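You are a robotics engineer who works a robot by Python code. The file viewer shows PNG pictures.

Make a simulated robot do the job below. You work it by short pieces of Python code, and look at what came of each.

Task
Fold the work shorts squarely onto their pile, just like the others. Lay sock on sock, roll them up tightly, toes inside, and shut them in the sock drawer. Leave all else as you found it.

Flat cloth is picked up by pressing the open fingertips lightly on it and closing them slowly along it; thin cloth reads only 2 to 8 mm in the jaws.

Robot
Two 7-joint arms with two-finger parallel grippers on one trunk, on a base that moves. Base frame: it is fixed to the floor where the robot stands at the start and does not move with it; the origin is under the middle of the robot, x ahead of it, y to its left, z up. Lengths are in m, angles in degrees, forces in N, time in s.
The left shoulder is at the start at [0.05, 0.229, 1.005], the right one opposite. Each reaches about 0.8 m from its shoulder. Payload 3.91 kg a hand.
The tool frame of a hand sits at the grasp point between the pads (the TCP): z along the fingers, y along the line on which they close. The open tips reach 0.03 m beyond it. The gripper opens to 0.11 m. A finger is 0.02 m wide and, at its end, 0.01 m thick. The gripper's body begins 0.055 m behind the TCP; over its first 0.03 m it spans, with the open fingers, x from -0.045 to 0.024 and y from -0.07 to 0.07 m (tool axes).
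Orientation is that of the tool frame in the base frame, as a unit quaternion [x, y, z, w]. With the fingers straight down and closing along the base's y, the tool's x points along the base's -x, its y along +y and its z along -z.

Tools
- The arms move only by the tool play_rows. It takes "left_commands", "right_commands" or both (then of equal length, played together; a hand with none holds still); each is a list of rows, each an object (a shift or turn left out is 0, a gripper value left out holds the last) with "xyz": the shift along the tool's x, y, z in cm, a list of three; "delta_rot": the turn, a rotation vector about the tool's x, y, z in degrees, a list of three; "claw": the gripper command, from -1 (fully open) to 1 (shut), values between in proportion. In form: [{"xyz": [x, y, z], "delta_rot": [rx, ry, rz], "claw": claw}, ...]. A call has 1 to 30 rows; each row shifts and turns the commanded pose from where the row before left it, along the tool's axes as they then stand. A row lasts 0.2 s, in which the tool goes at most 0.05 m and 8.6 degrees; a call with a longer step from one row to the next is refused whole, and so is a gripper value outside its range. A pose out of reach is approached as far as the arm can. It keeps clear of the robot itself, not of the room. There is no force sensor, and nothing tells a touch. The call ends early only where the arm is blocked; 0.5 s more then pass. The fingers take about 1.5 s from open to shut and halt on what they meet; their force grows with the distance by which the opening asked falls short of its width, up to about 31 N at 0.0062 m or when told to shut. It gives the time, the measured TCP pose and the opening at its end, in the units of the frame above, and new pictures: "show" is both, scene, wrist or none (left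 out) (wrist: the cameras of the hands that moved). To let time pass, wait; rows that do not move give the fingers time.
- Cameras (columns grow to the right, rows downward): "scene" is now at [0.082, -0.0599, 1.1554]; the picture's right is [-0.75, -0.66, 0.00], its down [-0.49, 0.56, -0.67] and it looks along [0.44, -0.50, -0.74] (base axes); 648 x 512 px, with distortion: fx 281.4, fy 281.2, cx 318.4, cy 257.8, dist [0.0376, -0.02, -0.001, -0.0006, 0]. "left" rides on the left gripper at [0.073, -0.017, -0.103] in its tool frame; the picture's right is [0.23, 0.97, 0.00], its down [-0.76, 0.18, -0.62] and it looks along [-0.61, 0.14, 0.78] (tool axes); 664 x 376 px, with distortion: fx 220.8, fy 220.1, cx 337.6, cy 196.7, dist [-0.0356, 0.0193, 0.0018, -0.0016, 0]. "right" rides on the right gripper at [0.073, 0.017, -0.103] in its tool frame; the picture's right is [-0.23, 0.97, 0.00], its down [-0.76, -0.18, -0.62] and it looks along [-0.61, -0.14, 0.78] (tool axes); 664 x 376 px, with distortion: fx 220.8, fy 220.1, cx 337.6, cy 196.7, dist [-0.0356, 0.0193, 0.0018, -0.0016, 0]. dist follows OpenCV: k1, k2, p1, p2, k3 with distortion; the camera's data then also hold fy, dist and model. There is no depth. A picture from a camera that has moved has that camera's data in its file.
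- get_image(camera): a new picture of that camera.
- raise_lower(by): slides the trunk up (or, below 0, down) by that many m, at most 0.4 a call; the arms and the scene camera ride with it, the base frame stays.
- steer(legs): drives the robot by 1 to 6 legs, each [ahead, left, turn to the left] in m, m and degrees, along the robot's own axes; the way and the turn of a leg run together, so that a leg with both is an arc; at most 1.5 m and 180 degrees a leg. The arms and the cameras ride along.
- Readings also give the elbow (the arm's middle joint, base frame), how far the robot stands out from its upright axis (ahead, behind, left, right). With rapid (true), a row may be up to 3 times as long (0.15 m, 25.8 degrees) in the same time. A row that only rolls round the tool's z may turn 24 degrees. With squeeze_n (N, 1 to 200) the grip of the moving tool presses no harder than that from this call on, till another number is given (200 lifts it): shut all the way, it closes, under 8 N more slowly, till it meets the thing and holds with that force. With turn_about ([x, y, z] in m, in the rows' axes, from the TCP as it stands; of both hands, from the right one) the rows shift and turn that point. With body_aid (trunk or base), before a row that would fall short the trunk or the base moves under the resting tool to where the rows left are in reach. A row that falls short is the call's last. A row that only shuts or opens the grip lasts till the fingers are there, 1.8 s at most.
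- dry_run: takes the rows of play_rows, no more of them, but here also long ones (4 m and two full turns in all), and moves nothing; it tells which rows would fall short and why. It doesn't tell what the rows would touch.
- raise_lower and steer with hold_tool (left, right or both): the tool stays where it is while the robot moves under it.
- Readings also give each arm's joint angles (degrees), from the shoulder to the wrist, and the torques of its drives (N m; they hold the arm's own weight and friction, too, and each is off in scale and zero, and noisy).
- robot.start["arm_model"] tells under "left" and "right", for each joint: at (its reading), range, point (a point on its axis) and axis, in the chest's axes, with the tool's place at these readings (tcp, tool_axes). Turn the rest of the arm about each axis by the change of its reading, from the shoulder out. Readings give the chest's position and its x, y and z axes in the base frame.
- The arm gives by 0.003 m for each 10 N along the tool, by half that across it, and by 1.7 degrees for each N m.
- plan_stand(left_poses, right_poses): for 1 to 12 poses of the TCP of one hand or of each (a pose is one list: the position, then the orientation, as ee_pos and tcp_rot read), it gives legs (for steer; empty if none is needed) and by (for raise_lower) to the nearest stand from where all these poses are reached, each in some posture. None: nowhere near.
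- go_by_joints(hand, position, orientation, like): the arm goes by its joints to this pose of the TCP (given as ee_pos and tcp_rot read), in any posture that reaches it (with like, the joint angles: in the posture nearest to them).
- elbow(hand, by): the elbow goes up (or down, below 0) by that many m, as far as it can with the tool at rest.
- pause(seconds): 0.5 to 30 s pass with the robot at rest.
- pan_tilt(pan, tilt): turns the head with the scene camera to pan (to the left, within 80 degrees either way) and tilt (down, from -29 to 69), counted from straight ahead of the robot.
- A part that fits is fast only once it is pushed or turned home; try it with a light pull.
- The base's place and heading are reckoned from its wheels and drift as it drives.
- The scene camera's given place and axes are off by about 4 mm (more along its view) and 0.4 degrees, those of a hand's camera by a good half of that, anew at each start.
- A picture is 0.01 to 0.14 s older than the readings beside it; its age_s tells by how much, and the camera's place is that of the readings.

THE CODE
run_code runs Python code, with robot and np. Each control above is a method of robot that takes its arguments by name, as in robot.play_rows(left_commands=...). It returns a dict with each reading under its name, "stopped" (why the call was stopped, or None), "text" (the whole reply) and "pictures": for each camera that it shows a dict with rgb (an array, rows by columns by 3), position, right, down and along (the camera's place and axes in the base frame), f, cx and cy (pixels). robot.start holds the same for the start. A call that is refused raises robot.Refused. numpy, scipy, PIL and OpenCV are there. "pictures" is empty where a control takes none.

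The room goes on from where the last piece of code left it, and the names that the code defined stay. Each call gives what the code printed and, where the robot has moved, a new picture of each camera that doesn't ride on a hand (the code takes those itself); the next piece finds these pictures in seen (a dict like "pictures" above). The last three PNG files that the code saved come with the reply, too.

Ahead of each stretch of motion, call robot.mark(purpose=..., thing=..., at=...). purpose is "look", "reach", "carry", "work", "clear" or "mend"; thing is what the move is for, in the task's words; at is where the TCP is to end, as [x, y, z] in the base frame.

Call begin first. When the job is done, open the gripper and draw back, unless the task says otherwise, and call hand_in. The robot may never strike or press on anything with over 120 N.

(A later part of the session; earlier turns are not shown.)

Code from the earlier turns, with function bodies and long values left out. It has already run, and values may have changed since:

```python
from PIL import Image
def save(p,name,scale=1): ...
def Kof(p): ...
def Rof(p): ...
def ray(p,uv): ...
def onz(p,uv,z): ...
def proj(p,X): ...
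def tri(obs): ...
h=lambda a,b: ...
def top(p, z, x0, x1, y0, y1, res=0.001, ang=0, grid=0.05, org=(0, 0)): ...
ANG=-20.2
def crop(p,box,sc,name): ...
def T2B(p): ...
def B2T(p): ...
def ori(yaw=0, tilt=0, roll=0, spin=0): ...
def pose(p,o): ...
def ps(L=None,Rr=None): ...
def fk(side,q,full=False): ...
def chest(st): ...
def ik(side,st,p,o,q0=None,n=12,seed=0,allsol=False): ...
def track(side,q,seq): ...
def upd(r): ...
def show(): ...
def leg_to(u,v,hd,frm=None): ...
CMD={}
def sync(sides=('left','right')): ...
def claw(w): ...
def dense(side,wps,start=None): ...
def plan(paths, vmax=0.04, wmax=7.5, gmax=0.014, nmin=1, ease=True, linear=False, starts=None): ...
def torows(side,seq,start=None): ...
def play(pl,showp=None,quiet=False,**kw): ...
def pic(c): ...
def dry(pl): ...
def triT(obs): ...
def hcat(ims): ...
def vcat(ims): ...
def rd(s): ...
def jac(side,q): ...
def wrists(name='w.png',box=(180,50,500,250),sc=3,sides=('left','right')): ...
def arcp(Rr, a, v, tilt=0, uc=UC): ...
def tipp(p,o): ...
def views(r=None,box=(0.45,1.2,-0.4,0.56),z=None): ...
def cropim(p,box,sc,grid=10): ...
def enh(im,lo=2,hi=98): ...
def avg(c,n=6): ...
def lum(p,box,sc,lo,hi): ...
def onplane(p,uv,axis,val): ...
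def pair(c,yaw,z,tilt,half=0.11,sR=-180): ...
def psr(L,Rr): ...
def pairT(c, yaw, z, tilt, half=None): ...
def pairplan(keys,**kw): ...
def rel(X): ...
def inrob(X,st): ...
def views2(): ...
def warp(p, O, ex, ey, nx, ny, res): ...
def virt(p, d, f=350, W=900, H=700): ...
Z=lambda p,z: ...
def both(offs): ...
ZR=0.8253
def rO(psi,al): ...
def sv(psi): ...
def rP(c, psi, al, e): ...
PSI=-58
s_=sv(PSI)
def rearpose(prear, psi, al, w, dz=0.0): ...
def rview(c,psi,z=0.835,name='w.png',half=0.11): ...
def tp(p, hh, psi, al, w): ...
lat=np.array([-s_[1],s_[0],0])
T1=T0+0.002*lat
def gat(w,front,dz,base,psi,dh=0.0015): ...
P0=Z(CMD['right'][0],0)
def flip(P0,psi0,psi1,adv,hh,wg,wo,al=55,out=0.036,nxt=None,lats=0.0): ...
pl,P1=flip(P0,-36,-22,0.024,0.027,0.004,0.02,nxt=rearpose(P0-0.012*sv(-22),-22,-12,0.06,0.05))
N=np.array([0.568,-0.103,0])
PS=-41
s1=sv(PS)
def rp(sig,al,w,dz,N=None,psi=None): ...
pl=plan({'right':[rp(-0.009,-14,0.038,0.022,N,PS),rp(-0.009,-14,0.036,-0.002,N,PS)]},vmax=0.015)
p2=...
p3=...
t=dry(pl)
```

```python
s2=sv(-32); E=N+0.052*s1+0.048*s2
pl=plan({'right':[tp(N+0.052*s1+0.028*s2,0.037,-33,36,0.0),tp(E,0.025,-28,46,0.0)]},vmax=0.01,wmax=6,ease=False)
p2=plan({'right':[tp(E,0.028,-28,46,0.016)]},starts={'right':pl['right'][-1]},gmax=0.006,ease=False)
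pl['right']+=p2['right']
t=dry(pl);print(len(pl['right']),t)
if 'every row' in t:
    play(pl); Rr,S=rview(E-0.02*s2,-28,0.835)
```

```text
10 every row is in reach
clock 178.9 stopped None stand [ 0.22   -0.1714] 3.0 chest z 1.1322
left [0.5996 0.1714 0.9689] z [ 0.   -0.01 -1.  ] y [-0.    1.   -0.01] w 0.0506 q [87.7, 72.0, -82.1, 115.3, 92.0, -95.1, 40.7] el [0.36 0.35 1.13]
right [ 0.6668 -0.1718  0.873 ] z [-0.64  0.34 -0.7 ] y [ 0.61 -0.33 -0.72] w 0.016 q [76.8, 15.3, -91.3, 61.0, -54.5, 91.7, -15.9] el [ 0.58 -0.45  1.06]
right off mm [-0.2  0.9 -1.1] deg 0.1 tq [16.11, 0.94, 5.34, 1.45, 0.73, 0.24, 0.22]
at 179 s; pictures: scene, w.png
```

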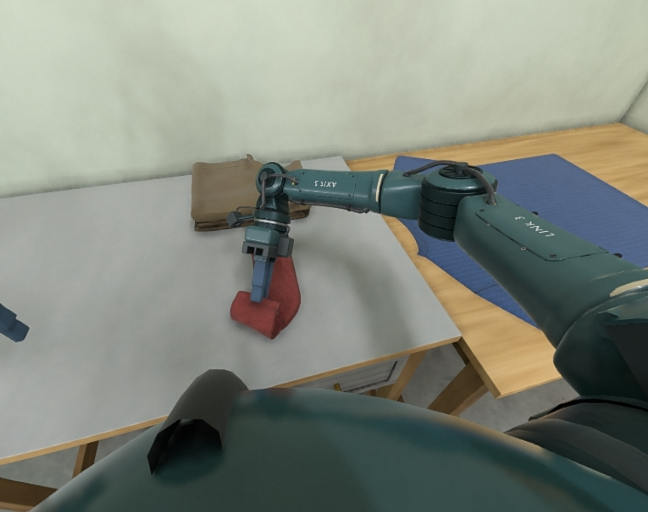

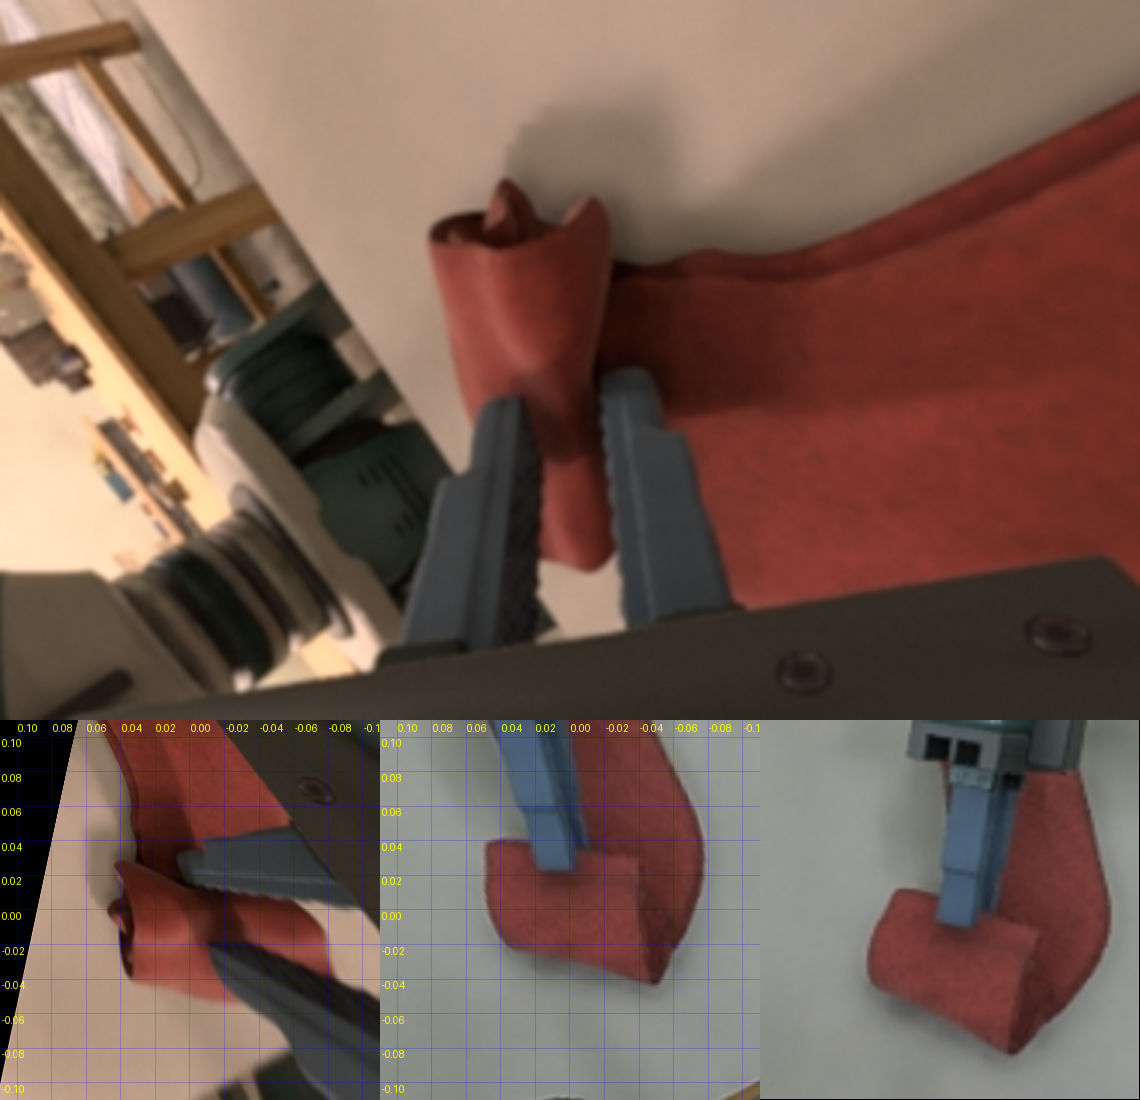

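```python
s3=sv(-28)
pl=plan({'right':[tp(E+0.018*s3,0.031,-28,45,0.018),tp(E+0.028*s3,0.065,-28,36,0.025),tp(E+0.0*s3,0.095,-28,8,0.04),rearpose(E-0.066*s3,-28,-18,0.05,0.06)]},vmax=0.018,wmax=8)
t=dry(pl);print(len(pl['right']),t)
if 'every row' in t:
    play(pl); Rr,S=rview(E-0.02*s2,-28,0.84)
```

```text
11 every row is in reach
clock 182.0 stopped None stand [ 0.22   -0.1714] 3.0 chest z 1.1319
left [0.5996 0.1714 0.9689] z [ 0.   -0.01 -1.  ] y [-0.    1.   -0.01] w 0.0506 q [87.8, 72.0, -82.3, 115.3, 92.1, -95.1, 40.7] el [0.36 0.35 1.13]
right [ 0.6021 -0.1378  0.9232] z [ 0.27 -0.14 -0.95] y [ 0.84 -0.44  0.31] w 0.05 q [104.4, 5.0, -108.1, 106.9, -94.6, 81.7, 42.3] el [ 0.58 -0.39  1.2 ]
right off mm [-0.4  0.6 -0.8] deg 0.3 tq [12.46, 2.33, 5.86, -0.72, -0.12, 0.25, 0.14]
at 182 s; pictures: scene, w.png
```

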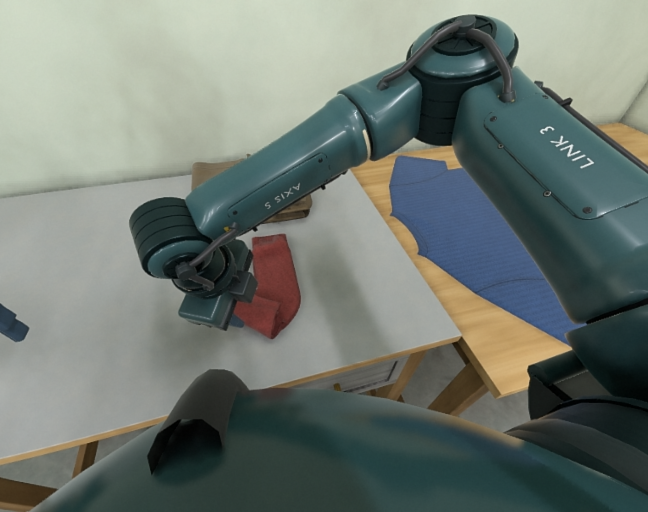

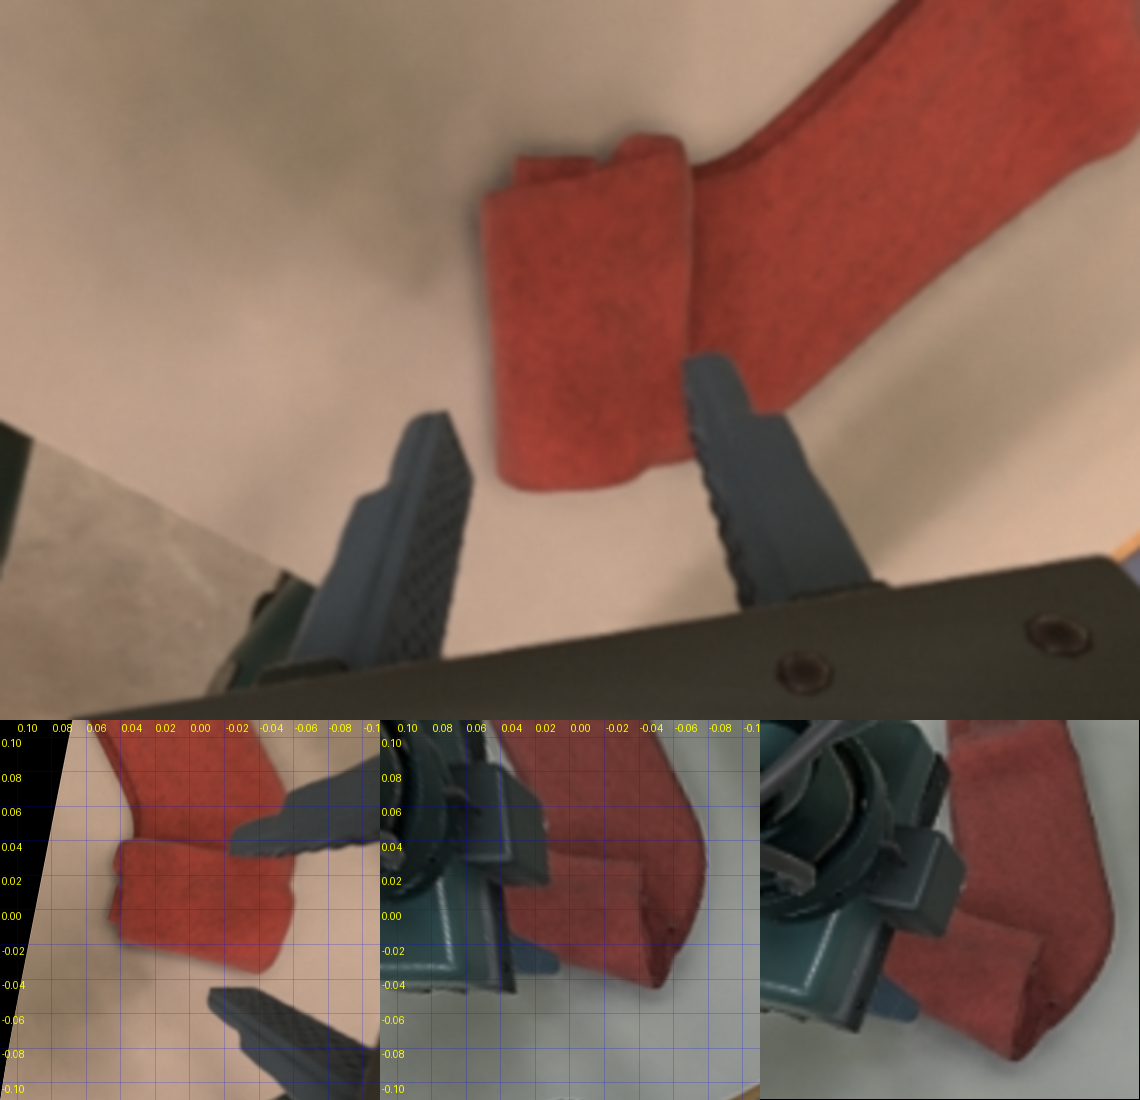

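```python
show()
```

```text
clock 182.0 stopped None stand [ 0.22   -0.1714] 3.0 chest z 1.1319
left [0.5996 0.1714 0.9689] z [ 0.   -0.01 -1.  ] y [-0.    1.   -0.01] w 0.0506 q [87.8, 72.0, -82.3, 115.3, 92.1, -95.1, 40.7] el [0.36 0.35 1.13]
right [ 0.6021 -0.1378  0.9232] z [ 0.27 -0.14 -0.95] y [ 0.84 -0.44  0.31] w 0.05 q [104.4, 5.0, -108.1, 106.9, -94.6, 81.7, 42.3] el [ 0.58 -0.39  1.2 ]
at 182 s; pictures: none, as the robot has not moved
```

```python
Rr,S=rview((0.68,-0.17),0,z=0.835,half=0.18)
save(S,'s.png',2)
top(S,0.828,0.48,0.95,-0.36,0.05,res=0.0005,ang=ANG,grid=0.05).save('t.png')
```

```text
at 182 s; pictures: w.png, s.png, t.png
```

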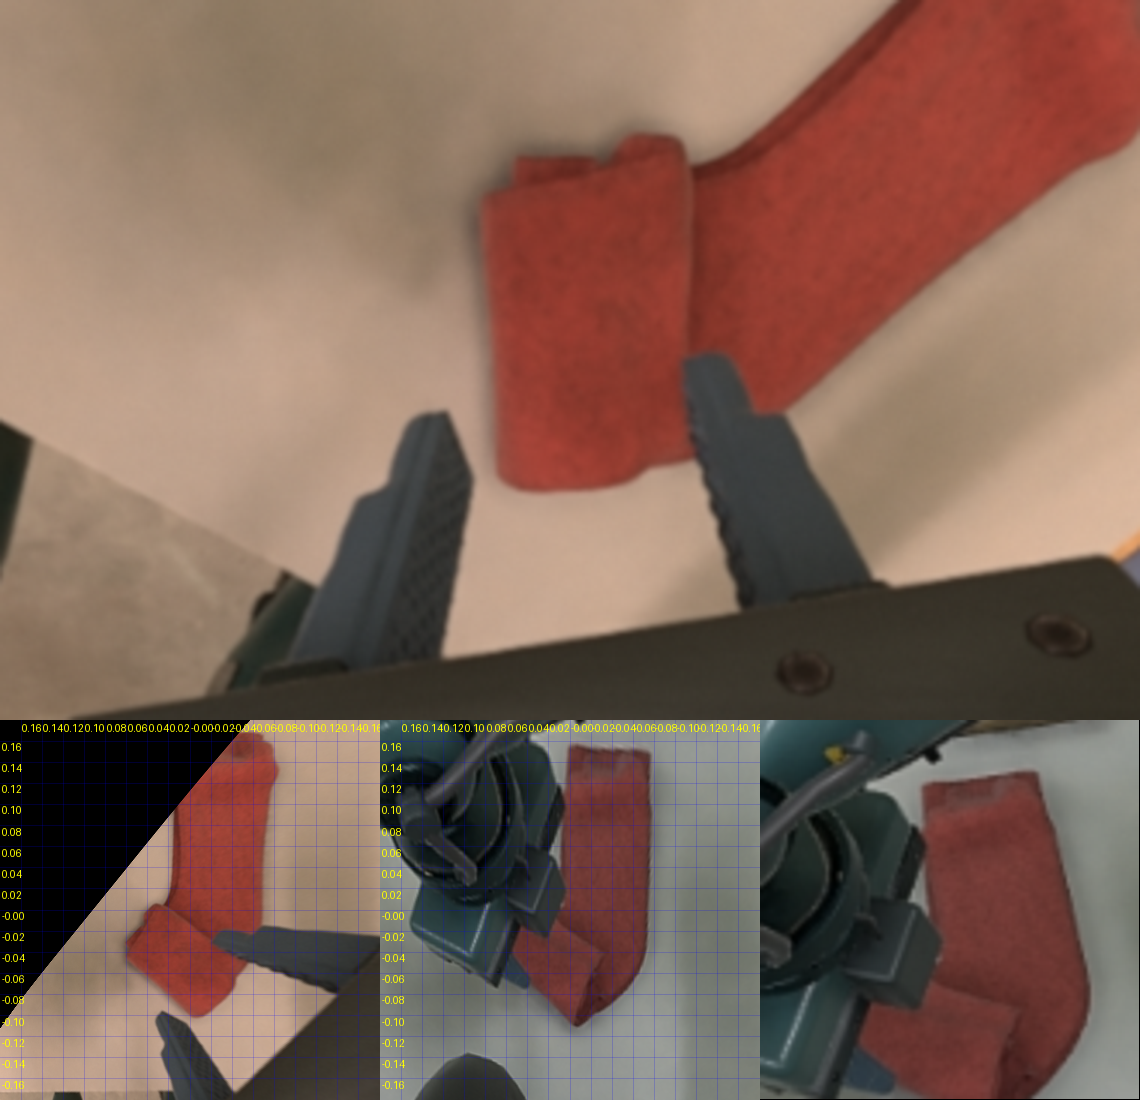

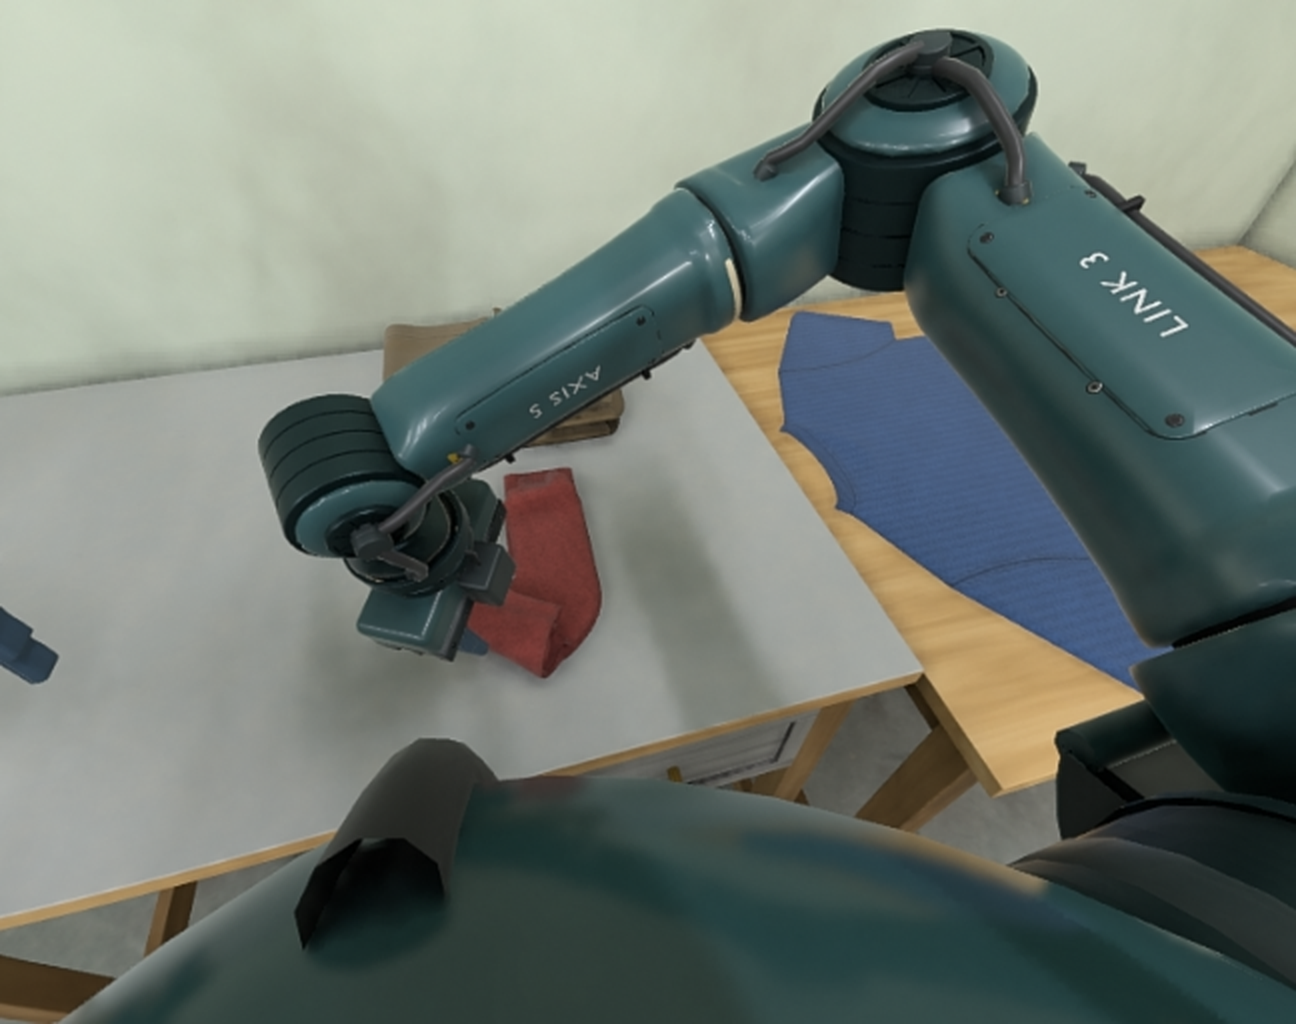

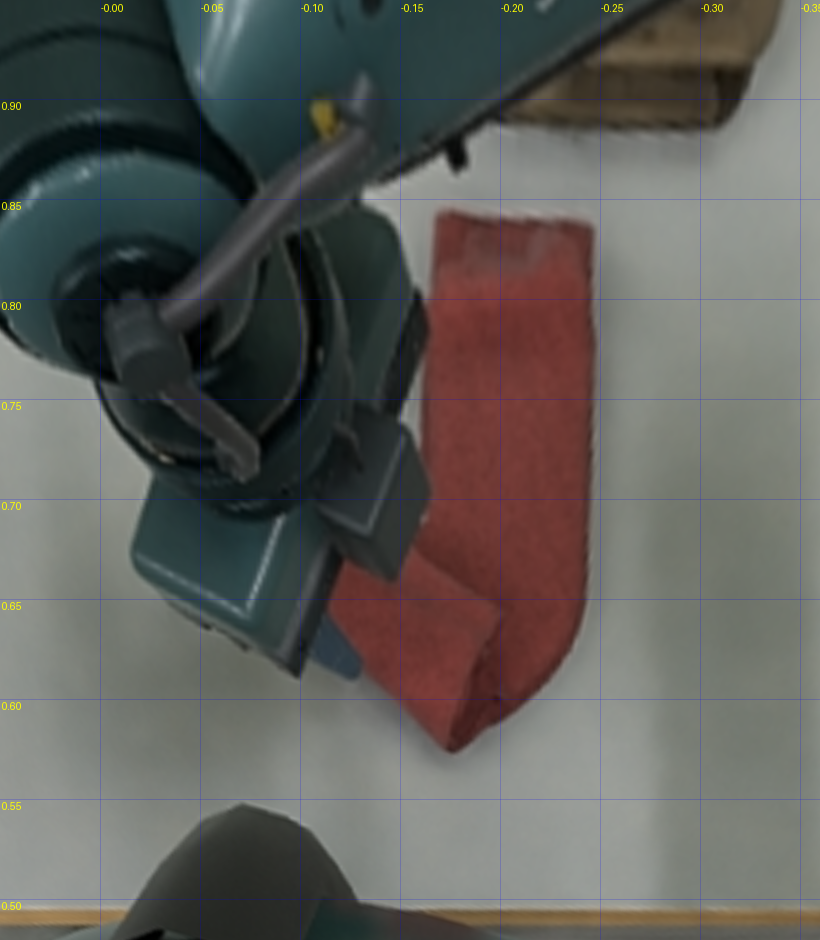

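```python
N=np.array([0.611,-0.141,0]); ps=-38; s=sv(ps)
def gw(wp,w): return (wp[0],wp[1],w)
wa=[rearpose(N-0.014*s,ps,-20,0.046,0.028),rearpose(N-0.010*s,ps,-20,0.046,-0.002)]
wb=[gw(rearpose(N+0.012*s,ps,-28,0.014,-0.002),0.0)]
def flipw(P0,P1,ps0,ps1,al1,hs=(0.026,0.052,0.05,0.034),als=(-10,18,34)):
    d=P1-P0
    return [tp(P0+0.15*d,hs[0],ps0+0.15*(ps1-ps0),als[0],0),tp(P0+0.45*d,hs[1],ps0+0.45*(ps1-ps0),als[1],0),tp(P0+0.77*d,hs[2],ps0+0.77*(ps1-ps0),als[2],0),tp(P1,hs[3],ps1,al1,0)]
for back in (0,0.02,0.035,0.05):
    b=np.array([-back,0,0])
    P0=N+0.018*s+b; P1=np.array([0.709,-0.198,0])+b
    wc=flipw(P0,P1,ps,-16,46)+[tp(P1+0.02*sv(-16),0.04,-16,46,0.025)]
    pl=plan({'right':wa+wb+wc})
    print(back,dry(pl)[:400])
```

```text
0 right hand would fall short: row 17, 18 (row 17: joint 6 at its end (1 is at the shoulder); short by 0.01 m and 0.0 degrees; no clear posture reaches the last pose from here; it does with the base 0.1 m ahead and 0.0 to the left; it does with the tool turned by [-1.0, -26.0, -15.0] degrees about the base axes; with body_aid the robot looks for a place from which the rows are in reach)
0.02 every row is in reach
0.035 every row is in reach
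0.05 every row is in reach
at 182 s; pictures: scene
```

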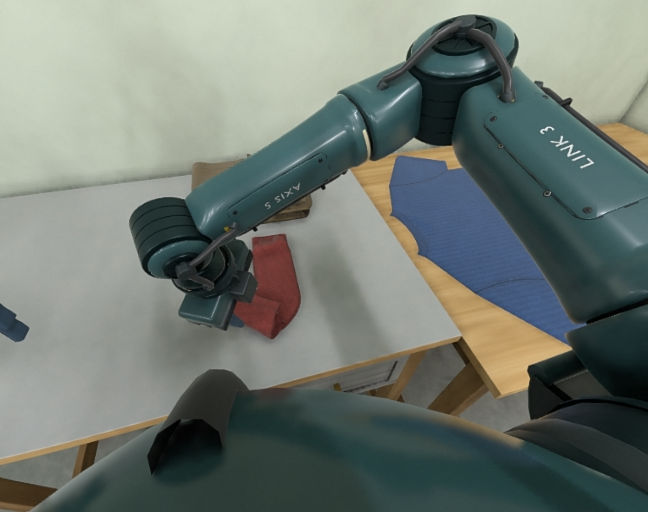

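```python
robot.mark(purpose='reach',thing='socks',at=list(T2B(wb[0][0])))
pl=plan({'right':wa},vmax=0.03); play(pl)
robot.mark(purpose='work',thing='socks',at=list(T2B(wb[0][0])))
pl=plan({'right':wb},gmax=0.007,ease=False); pl['right']+= [pl['right'][-1]]*2
play(pl)
Rr,S=rview((0.65,-0.165),-30,z=0.835)
```

```text
clock 183.1 stopped None stand [ 0.22   -0.1714] 3.0 chest z 1.1321
left [0.5993 0.1714 0.9692] z [ 0.   -0.01 -1.  ] y [-0.    1.   -0.01] w 0.0506 q [87.8, 72.0, -82.3, 115.3, 92.0, -95.1, 40.7] el [0.36 0.35 1.13]
right [ 0.6116 -0.141   0.8626] z [ 0.27 -0.21 -0.94] y [ 0.74 -0.58  0.34] w 0.0457 q [98.0, 1.2, -114.3, 101.1, -99.6, 80.4, 52.3] el [ 0.59 -0.37  1.17]
right off mm [-0.5  0.8  0.5] deg 0.1 tq [11.07, 2.07, 4.02, -0.59, -0.16, 0.12, 0.11]
clock 184.9 stopped None stand [ 0.22   -0.1714] 3.0 chest z 1.1326
left [0.5993 0.1713 0.9689] z [ 0.   -0.01 -1.  ] y [-0.    1.   -0.01] w 0.0506 q [87.7, 72.0, -82.3, 115.4, 92.0, -94.9, 40.7] el [0.36 0.35 1.13]
right [ 0.6139 -0.1426  0.858 ] z [ 0.37 -0.29 -0.88] y [ 0.69 -0.54  0.47] w 0.0099 q [99.2, -4.0, -118.1, 100.3, -102.2, 83.4, 57.0] el [ 0.59 -0.35  1.17]
right off mm [-0.3  0.9  1.2] deg 0.2 tq [10.96, 1.32, 3.81, -0.22, -0.15, -0.05, 0.23]
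at 185 s; pictures: scene, w.png
```

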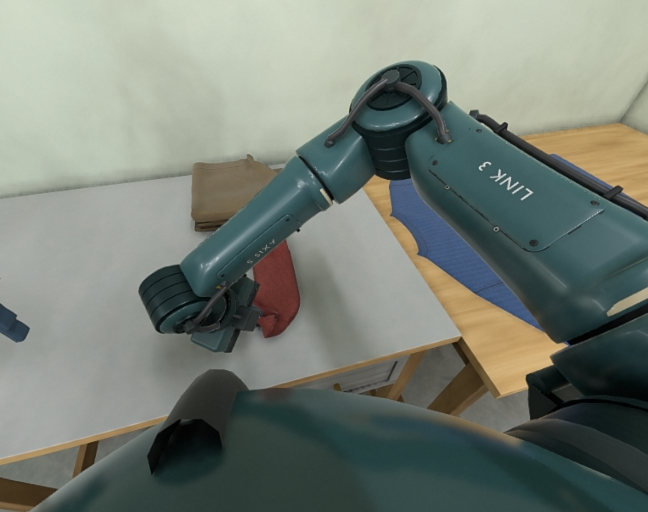

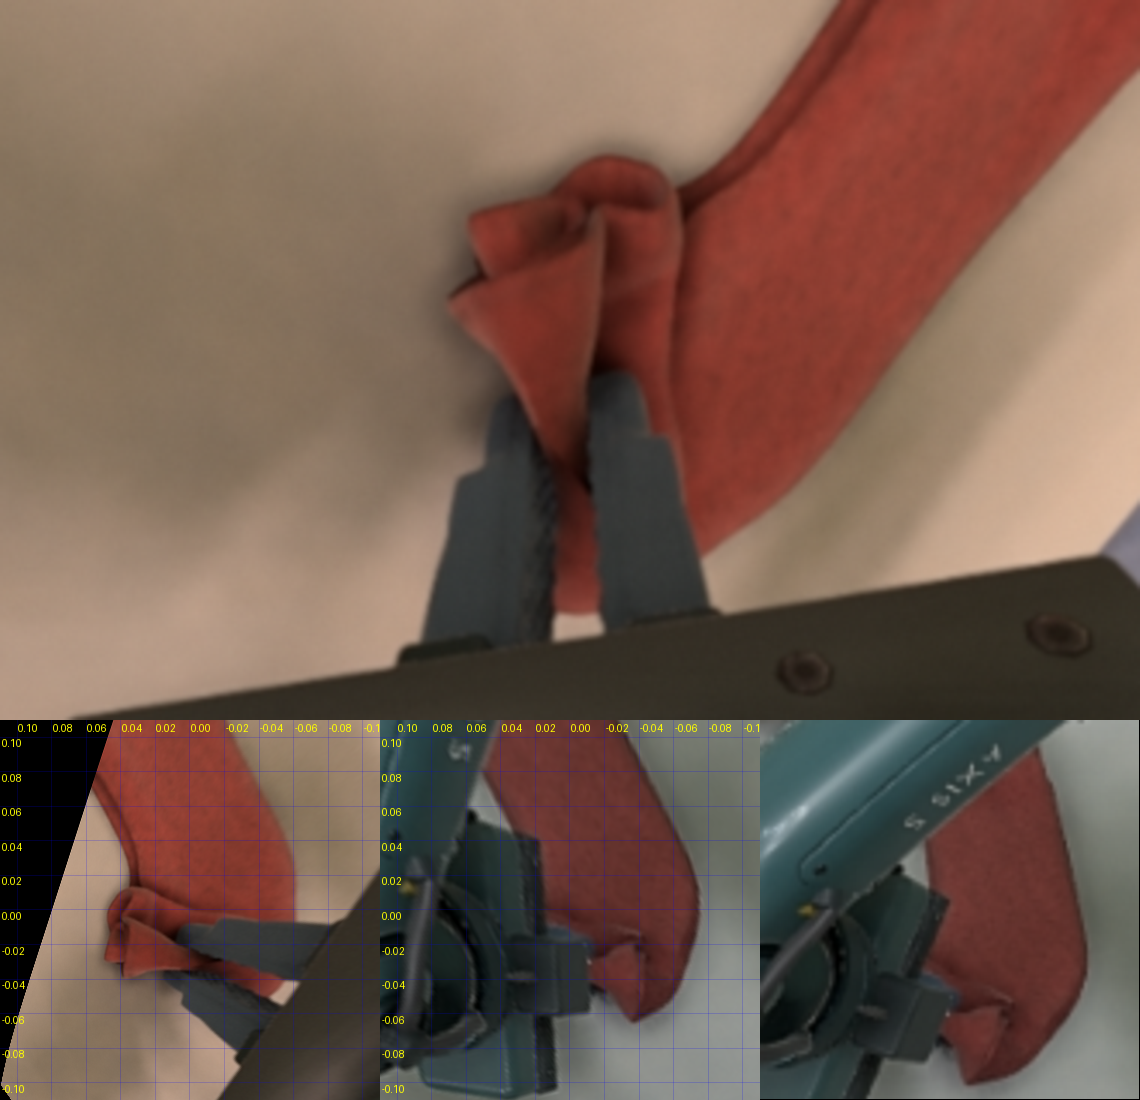

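```python
P0=N+0.019*s; P1=np.array([0.707,-0.198,0])
wc=flipw(P0,P1,ps,-14,42,hs=(0.024,0.046,0.044,0.028),als=(-10,17,33))
pl=plan({'right':wc+[tp(P1+0.02*sv(-14),0.036,-14,42,0.025)]}); d=dry(pl); print(d[:300])
if 'every row' in d:
    robot.mark(purpose='work',thing='socks',at=list(T2B(wc[-1][0])))
    play(plan({'right':wc},vmax=0.025,wmax=7))
    Rr,S=rview((0.69,-0.19),-14,z=0.835)
```

```text
right hand would fall short: row 11, 12 (row 11: joint 6 at its end (1 is at the shoulder); short by 0.004 m and 0.0 degrees; the last pose is in reach with the trunk moved by -0.05 m; with body_aid the robot looks for a place from which the rows are in reach)
at 185 s; pictures: scene
```

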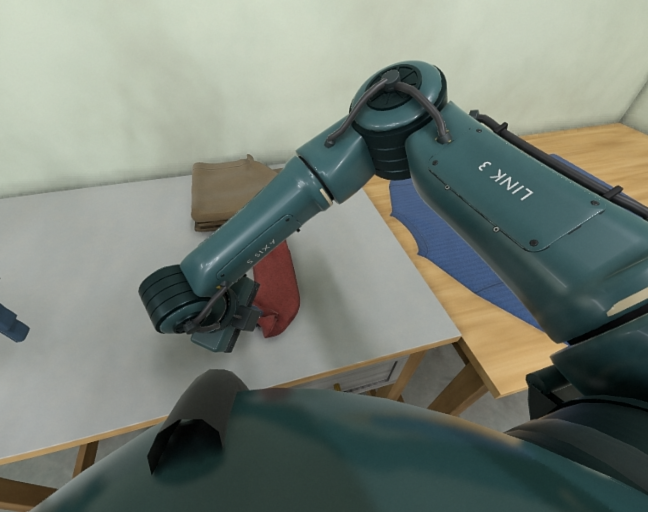

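```python
b=np.array([-0.03,0,0])
P0=N+0.019*s+b; P1=np.array([0.707,-0.198,0])+b
wc=[tp(P0,0.012,ps,-22,0)]+flipw(P0,P1,ps,-14,46,hs=(0.028,0.046,0.044,0.028),als=(-6,19,35))
pl=plan({'right':wc+[tp(P1+0.02*sv(-14),0.036,-14,46,0.025)]}); d=dry(pl); print(d[:300])
if 'every row' in d:
    robot.mark(purpose='work',thing='socks',at=list(T2B(wc[-1][0])))
    play(plan({'right':wc},vmax=0.025,wmax=7))
    Rr,S=rview((0.66,-0.19),-14,z=0.835)
```

```text
every row is in reach
clock 187.8 stopped None stand [ 0.22   -0.1714] 3.0 chest z 1.1326
left [0.5996 0.1714 0.969 ] z [ 0.   -0.01 -1.  ] y [-0.    1.   -0.01] w 0.0506 q [87.7, 72.0, -82.3, 115.4, 92.0, -95.0, 40.7] el [0.36 0.35 1.13]
right [ 0.6971 -0.2025  0.8735] z [-0.7   0.17 -0.7 ] y [ 0.68 -0.17 -0.72] w 0.0094 q [79.2, 6.5, -95.9, 41.0, -55.6, 106.1, -36.7] el [ 0.59 -0.4   1.07]
right off mm [-0.9  0.8 -0.6] deg 0.2 tq [17.11, 0.56, 3.6, 0.52, 0.58, 0.46, 0.15]
at 188 s; pictures: scene, w.png
```

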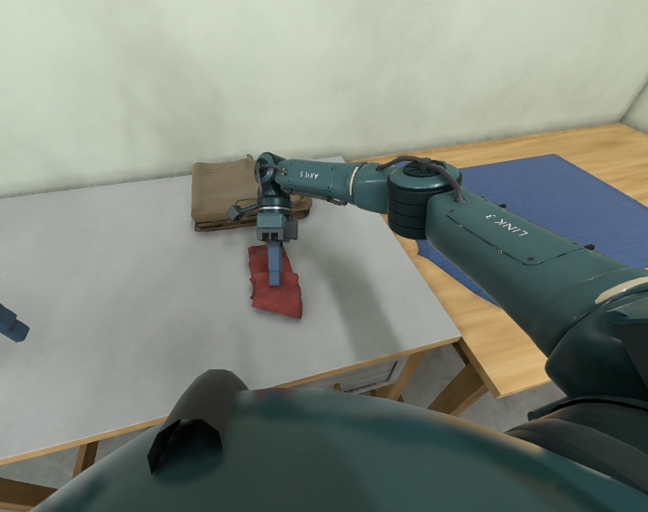

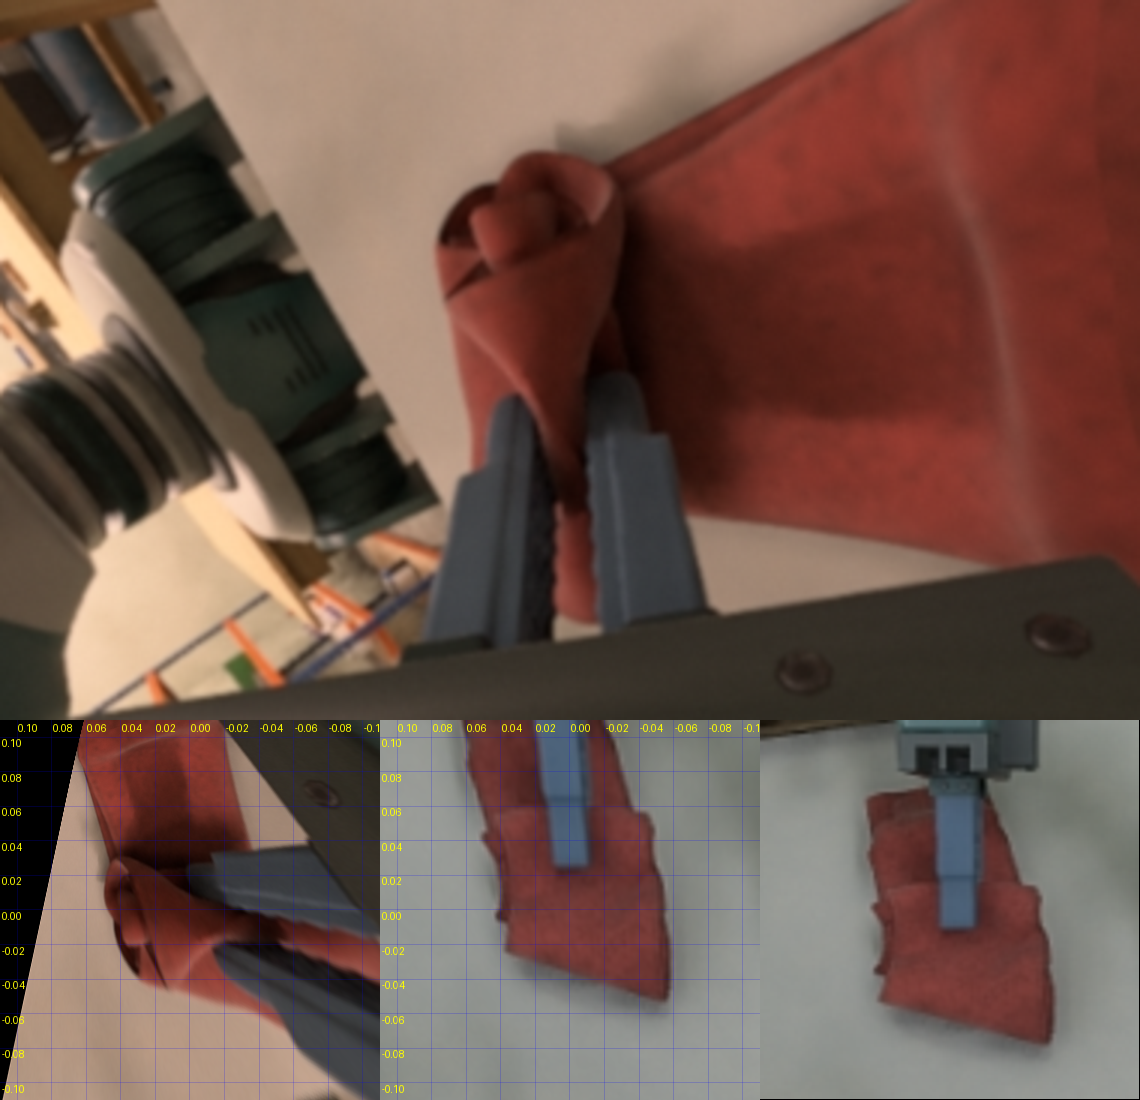

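```python
s1=sv(-14); N3=np.array([0.622,-0.184,0])
wr1=[tp(P1,0.027,-14,46,0.024)]
wr2=[tp(P1+0.022*s1,0.040,-14,44,0.026),tp(P1+0.022*s1,0.068,-14,30,0.032),tp(P1-0.015*s1,0.082,-18,5,0.045),tp(N3+0.008*s1,0.07,-22,-20,0.055)]
pl=plan({'right':wr1+wr2}); d=dry(pl); print(d[:300])
if 'every row' in d:
    robot.mark(purpose='clear',thing='socks',at=list(T2B(wr2[1][0])))
    pl=plan({'right':wr1},gmax=0.008,ease=False); pl['right']+=[pl['right'][-1]]; play(pl,quiet=True)
    robot.mark(purpose='reach',thing='socks',at=list(T2B(wr2[-1][0])))
    play(plan({'right':wr2},vmax=0.03))
    Rr,S=rview((0.66,-0.19),-14,z=0.835)
```

```text
every row is in reach
clock 197.6 stopped None stand [ 0.22   -0.1714] 3.0 chest z 1.1314
left [0.5996 0.1714 0.9689] z [ 0.   -0.01 -1.  ] y [-0.    1.   -0.01] w 0.0506 q [87.9, 72.0, -82.3, 115.3, 92.1, -95.1, 40.7] el [0.36 0.35 1.13]
right [ 0.6197 -0.1813  0.9227] z [ 0.32 -0.13 -0.94] y [ 0.87 -0.35  0.35] w 0.0547 q [105.6, 13.0, -110.6, 113.1, -99.5, 80.0, 35.6] el [ 0.58 -0.44  1.21]
right off mm [-0.5  0.8 -0.8] deg 0.4 tq [12.48, 1.2, 5.37, -0.69, -0.29, 0.29, 0.21]
at 198 s; pictures: scene, w.png
```

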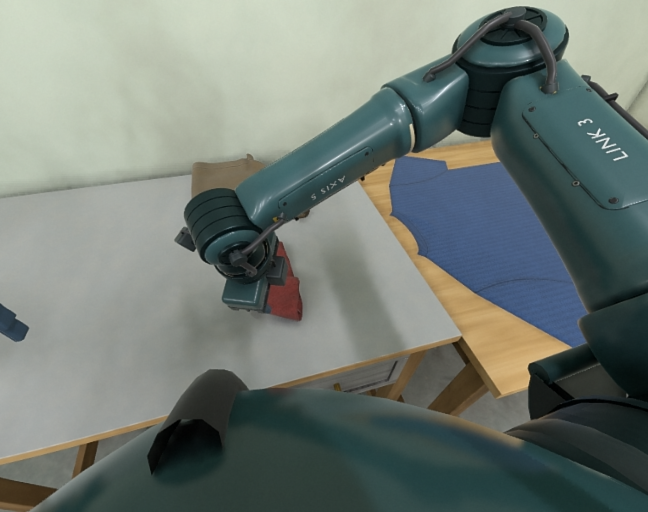

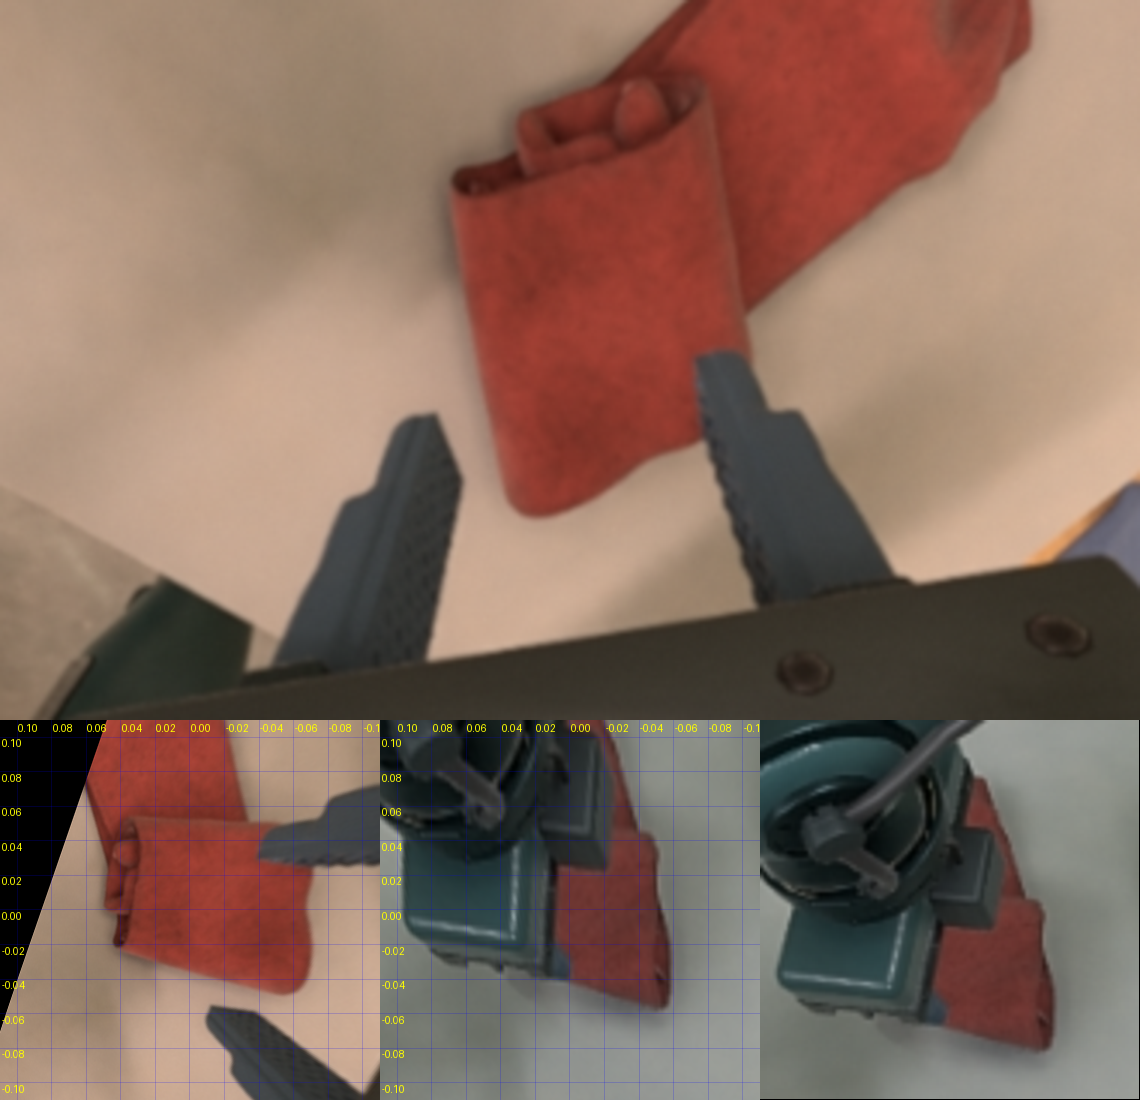

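```python
def frontpose(pf,psi,al,w,dz=0.0):
    o=rO(psi,al); y=B2T(o.apply([0,1,0])); z=B2T(o.apply([0,0,1]))
    tip=Z(pf,0)-y*w/2; tip[2]=ZR+dz+(w/2+0.008)*abs(y[2])
    return (tip-0.03*z,o,w)
O3=np.array([0.66,-0.19,0]); PF=O3+0.064*sv(-14)
wa=[frontpose(PF+0.004*sv(-10),-10,16,0.006,0.045),frontpose(PF,-10,20,0.004,0.001)]
def alw(w): return float(np.degrees(np.arcsin(min(0.342,0.0058/(w+0.01)))))
wb=[frontpose(PF,-10,alw(w),w,0.001) for w in (0.012,0.02,0.03,0.042)]
pl=plan({'right':wa+wb}); d=dry(pl); print(d[:300])
if 'every row' in d:
    robot.mark(purpose='reach',thing='socks',at=list(T2B(wa[-1][0])))
    pl=plan({'right':wa},vmax=0.025,gmax=0.01); play(pl)
    Ra=avg('right',2)
    robot.mark(purpose='work',thing='socks',at=list(T2B(wb[-1][0])))
    play(plan({'right':wb},gmax=0.006,ease=False))
    Rr,S=rview((0.66,-0.19),-14,z=0.835)
    cropim(Ra,(150,20,530,260),3,0).save('a.png')
```

```text
every row is in reach
clock 199.9 stopped None stand [ 0.22   -0.1714] 3.0 chest z 1.1314
left [0.5993 0.1714 0.9689] z [ 0.   -0.01 -1.  ] y [-0.    1.   -0.01] w 0.0506 q [87.8, 72.0, -82.3, 115.3, 92.1, -95.1, 40.7] el [0.36 0.35 1.13]
right [ 0.7307 -0.2058  0.8597] z [-0.34  0.06 -0.94] y [ 0.93 -0.16 -0.34] w 0.0034 q [85.8, 11.5, -102.1, 58.3, -69.4, 87.5, -33.0] el [ 0.59 -0.43  1.1 ]
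right off mm [0.4 1.1 1.8] deg 0.3 tq [13.29, 0.16, 3.2, 0.45, 0.1, -0.15, 0.19]
clock 201.7 stopped None stand [ 0.22   -0.1714] 3.0 chest z 1.1349
left [0.5993 0.1715 0.969 ] z [ 0.   -0.01 -1.  ] y [-0.    1.   -0.01] w 0.0506 q [87.5, 72.0, -82.5, 115.4, 91.7, -94.6, 40.7] el [0.36 0.35 1.13]
right [ 0.7049 -0.201   0.8607] z [-0.1   0.02 -0.99] y [ 0.98 -0.17 -0.1 ] w 0.0419 q [90.8, 17.2, -107.1, 80.6, -80.5, 75.2, -16.1] el [ 0.59 -0.46  1.13]
right off mm [0.  1.5 1.4] deg 0.6 tq [13.28, 1.0, 4.4, 0.43, 0.35, 0.09, 0.21]
at 202 s; pictures: scene, w.png, a.png
```

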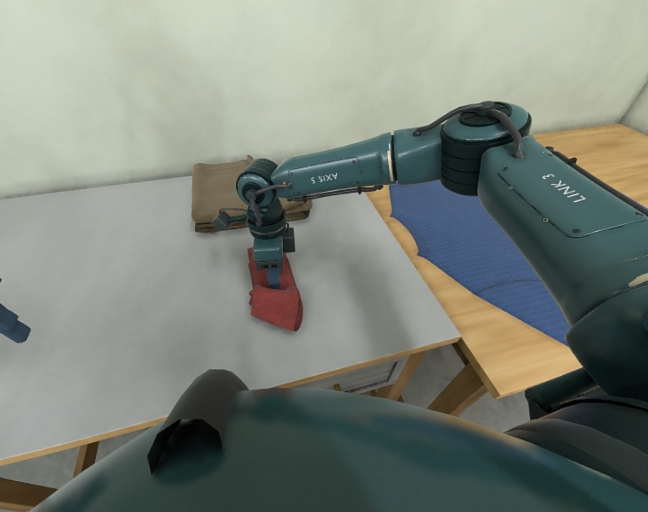

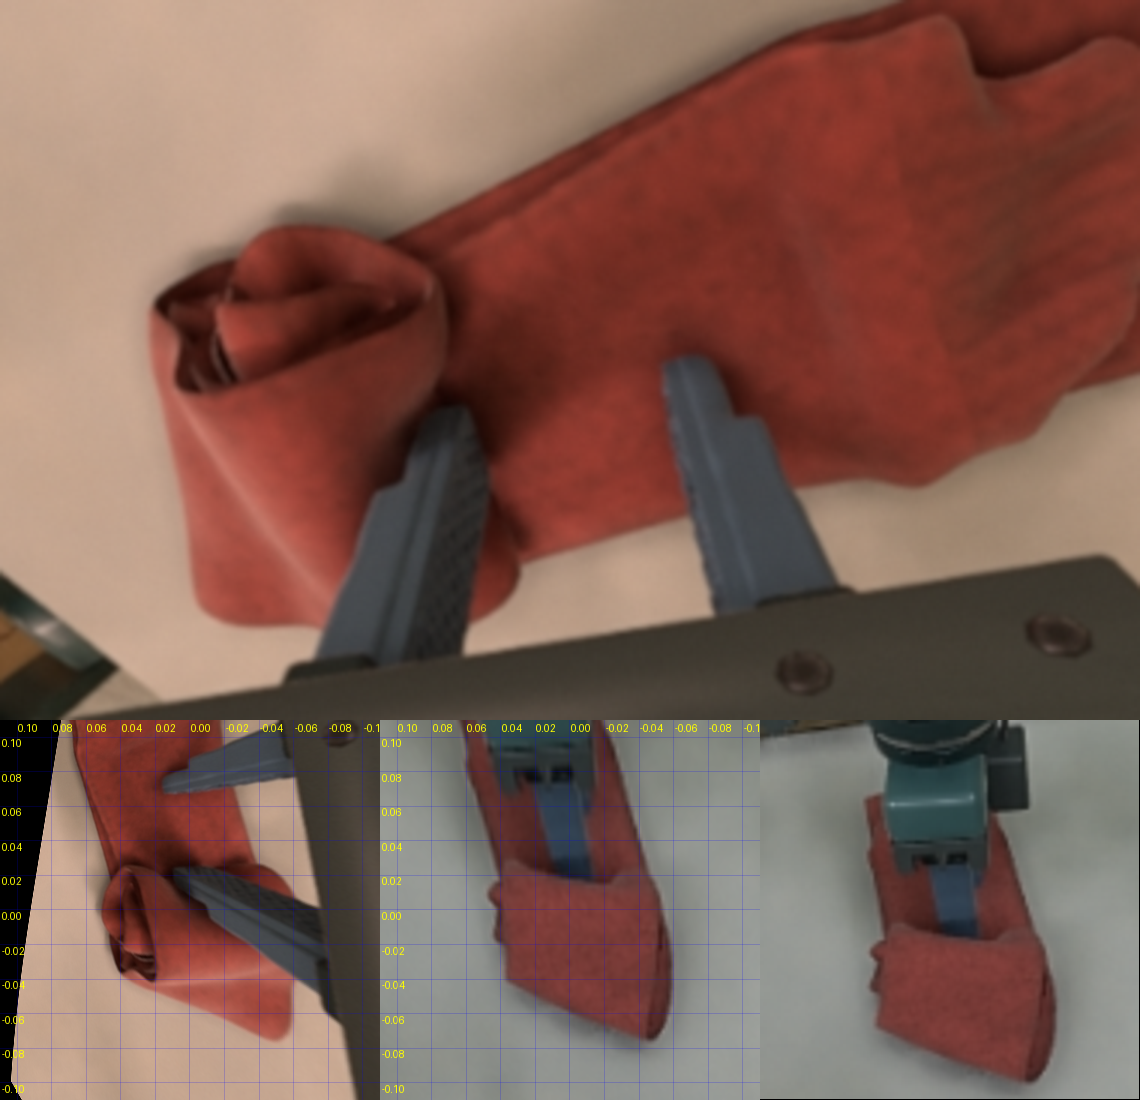

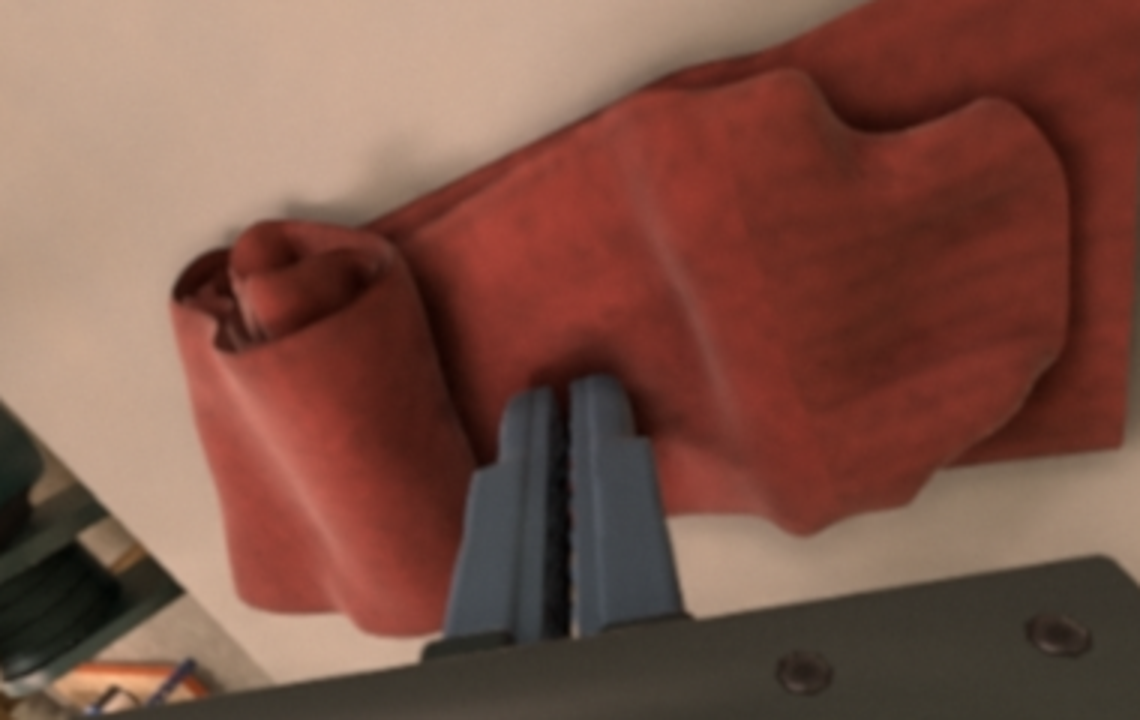

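```python
Rr=avg('right',6); S=avg('scene',6)
a=cropim(Rr,(190,80,340,240),6,0)
t1=top(S,0.84,0.55,0.87,-0.30,-0.10,res=0.00034,ang=ANG,grid=0.02)
hcat([a,t1]).save('a.png')
t2=top(Rr,0.829,0.57,0.87,-0.30,-0.10,res=0.00034,ang=ANG,grid=0.02)
Image.fromarray(Rr['rgb']).resize((1328,752)).save('w.png'); t2.save('t.png')
print(B2T(Rr['position']),B2T(S['position']))
print(robot.start['arm_model']['right'])
```

```text
[ 0.7463 -0.1331  0.9616] [ 0.3278 -0.1933  1.2867]
{'at': [39.74, 75.65, -24.38, 121.97, -91.34, 109.39, -140.75], 'range': [[-66.0, 170.0], [-23.0, 147.0], [-147.0, 147.0], [2.0, 144.0], [-164.0, 164.0], [-115.0, 115.0], [-172.0, 172.0]], 'point': [[0.05, -0.1646, 0.0], [0.05, -0.229, 0.0], [0.0647, -0.3191, -0.0177], [0.1182, -0.5273, -0.0536], [0.2009, -0.4851, -0.0218], [0.3492, -0.3627, 0.0463], [0.3495, -0.3629, -0.0087]], 'axis': [[0.0, -1.0, 0.0], [-0.769, 0.0, -0.6393], [0.1584, -0.9688, -0.1906], [-0.2467, -0.2257, 0.9424], [0.7271, 0.5998, 0.334], [-0.6347, 0.7727, -0.0059], [0.0053, -0.0032, -1.0]], 'slides': [False, False, False, False, False, False, False], 'tcp': [0.3502, -0.3633, -0.1437], 'tool_axes': [[-1.0, -0.0026, -0.0053], [-0.0026, 1.0, -0.0032], [0.0053, -0.0032, -1.0]]}
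at 202 s; pictures: a.png, w.png, t.png
```

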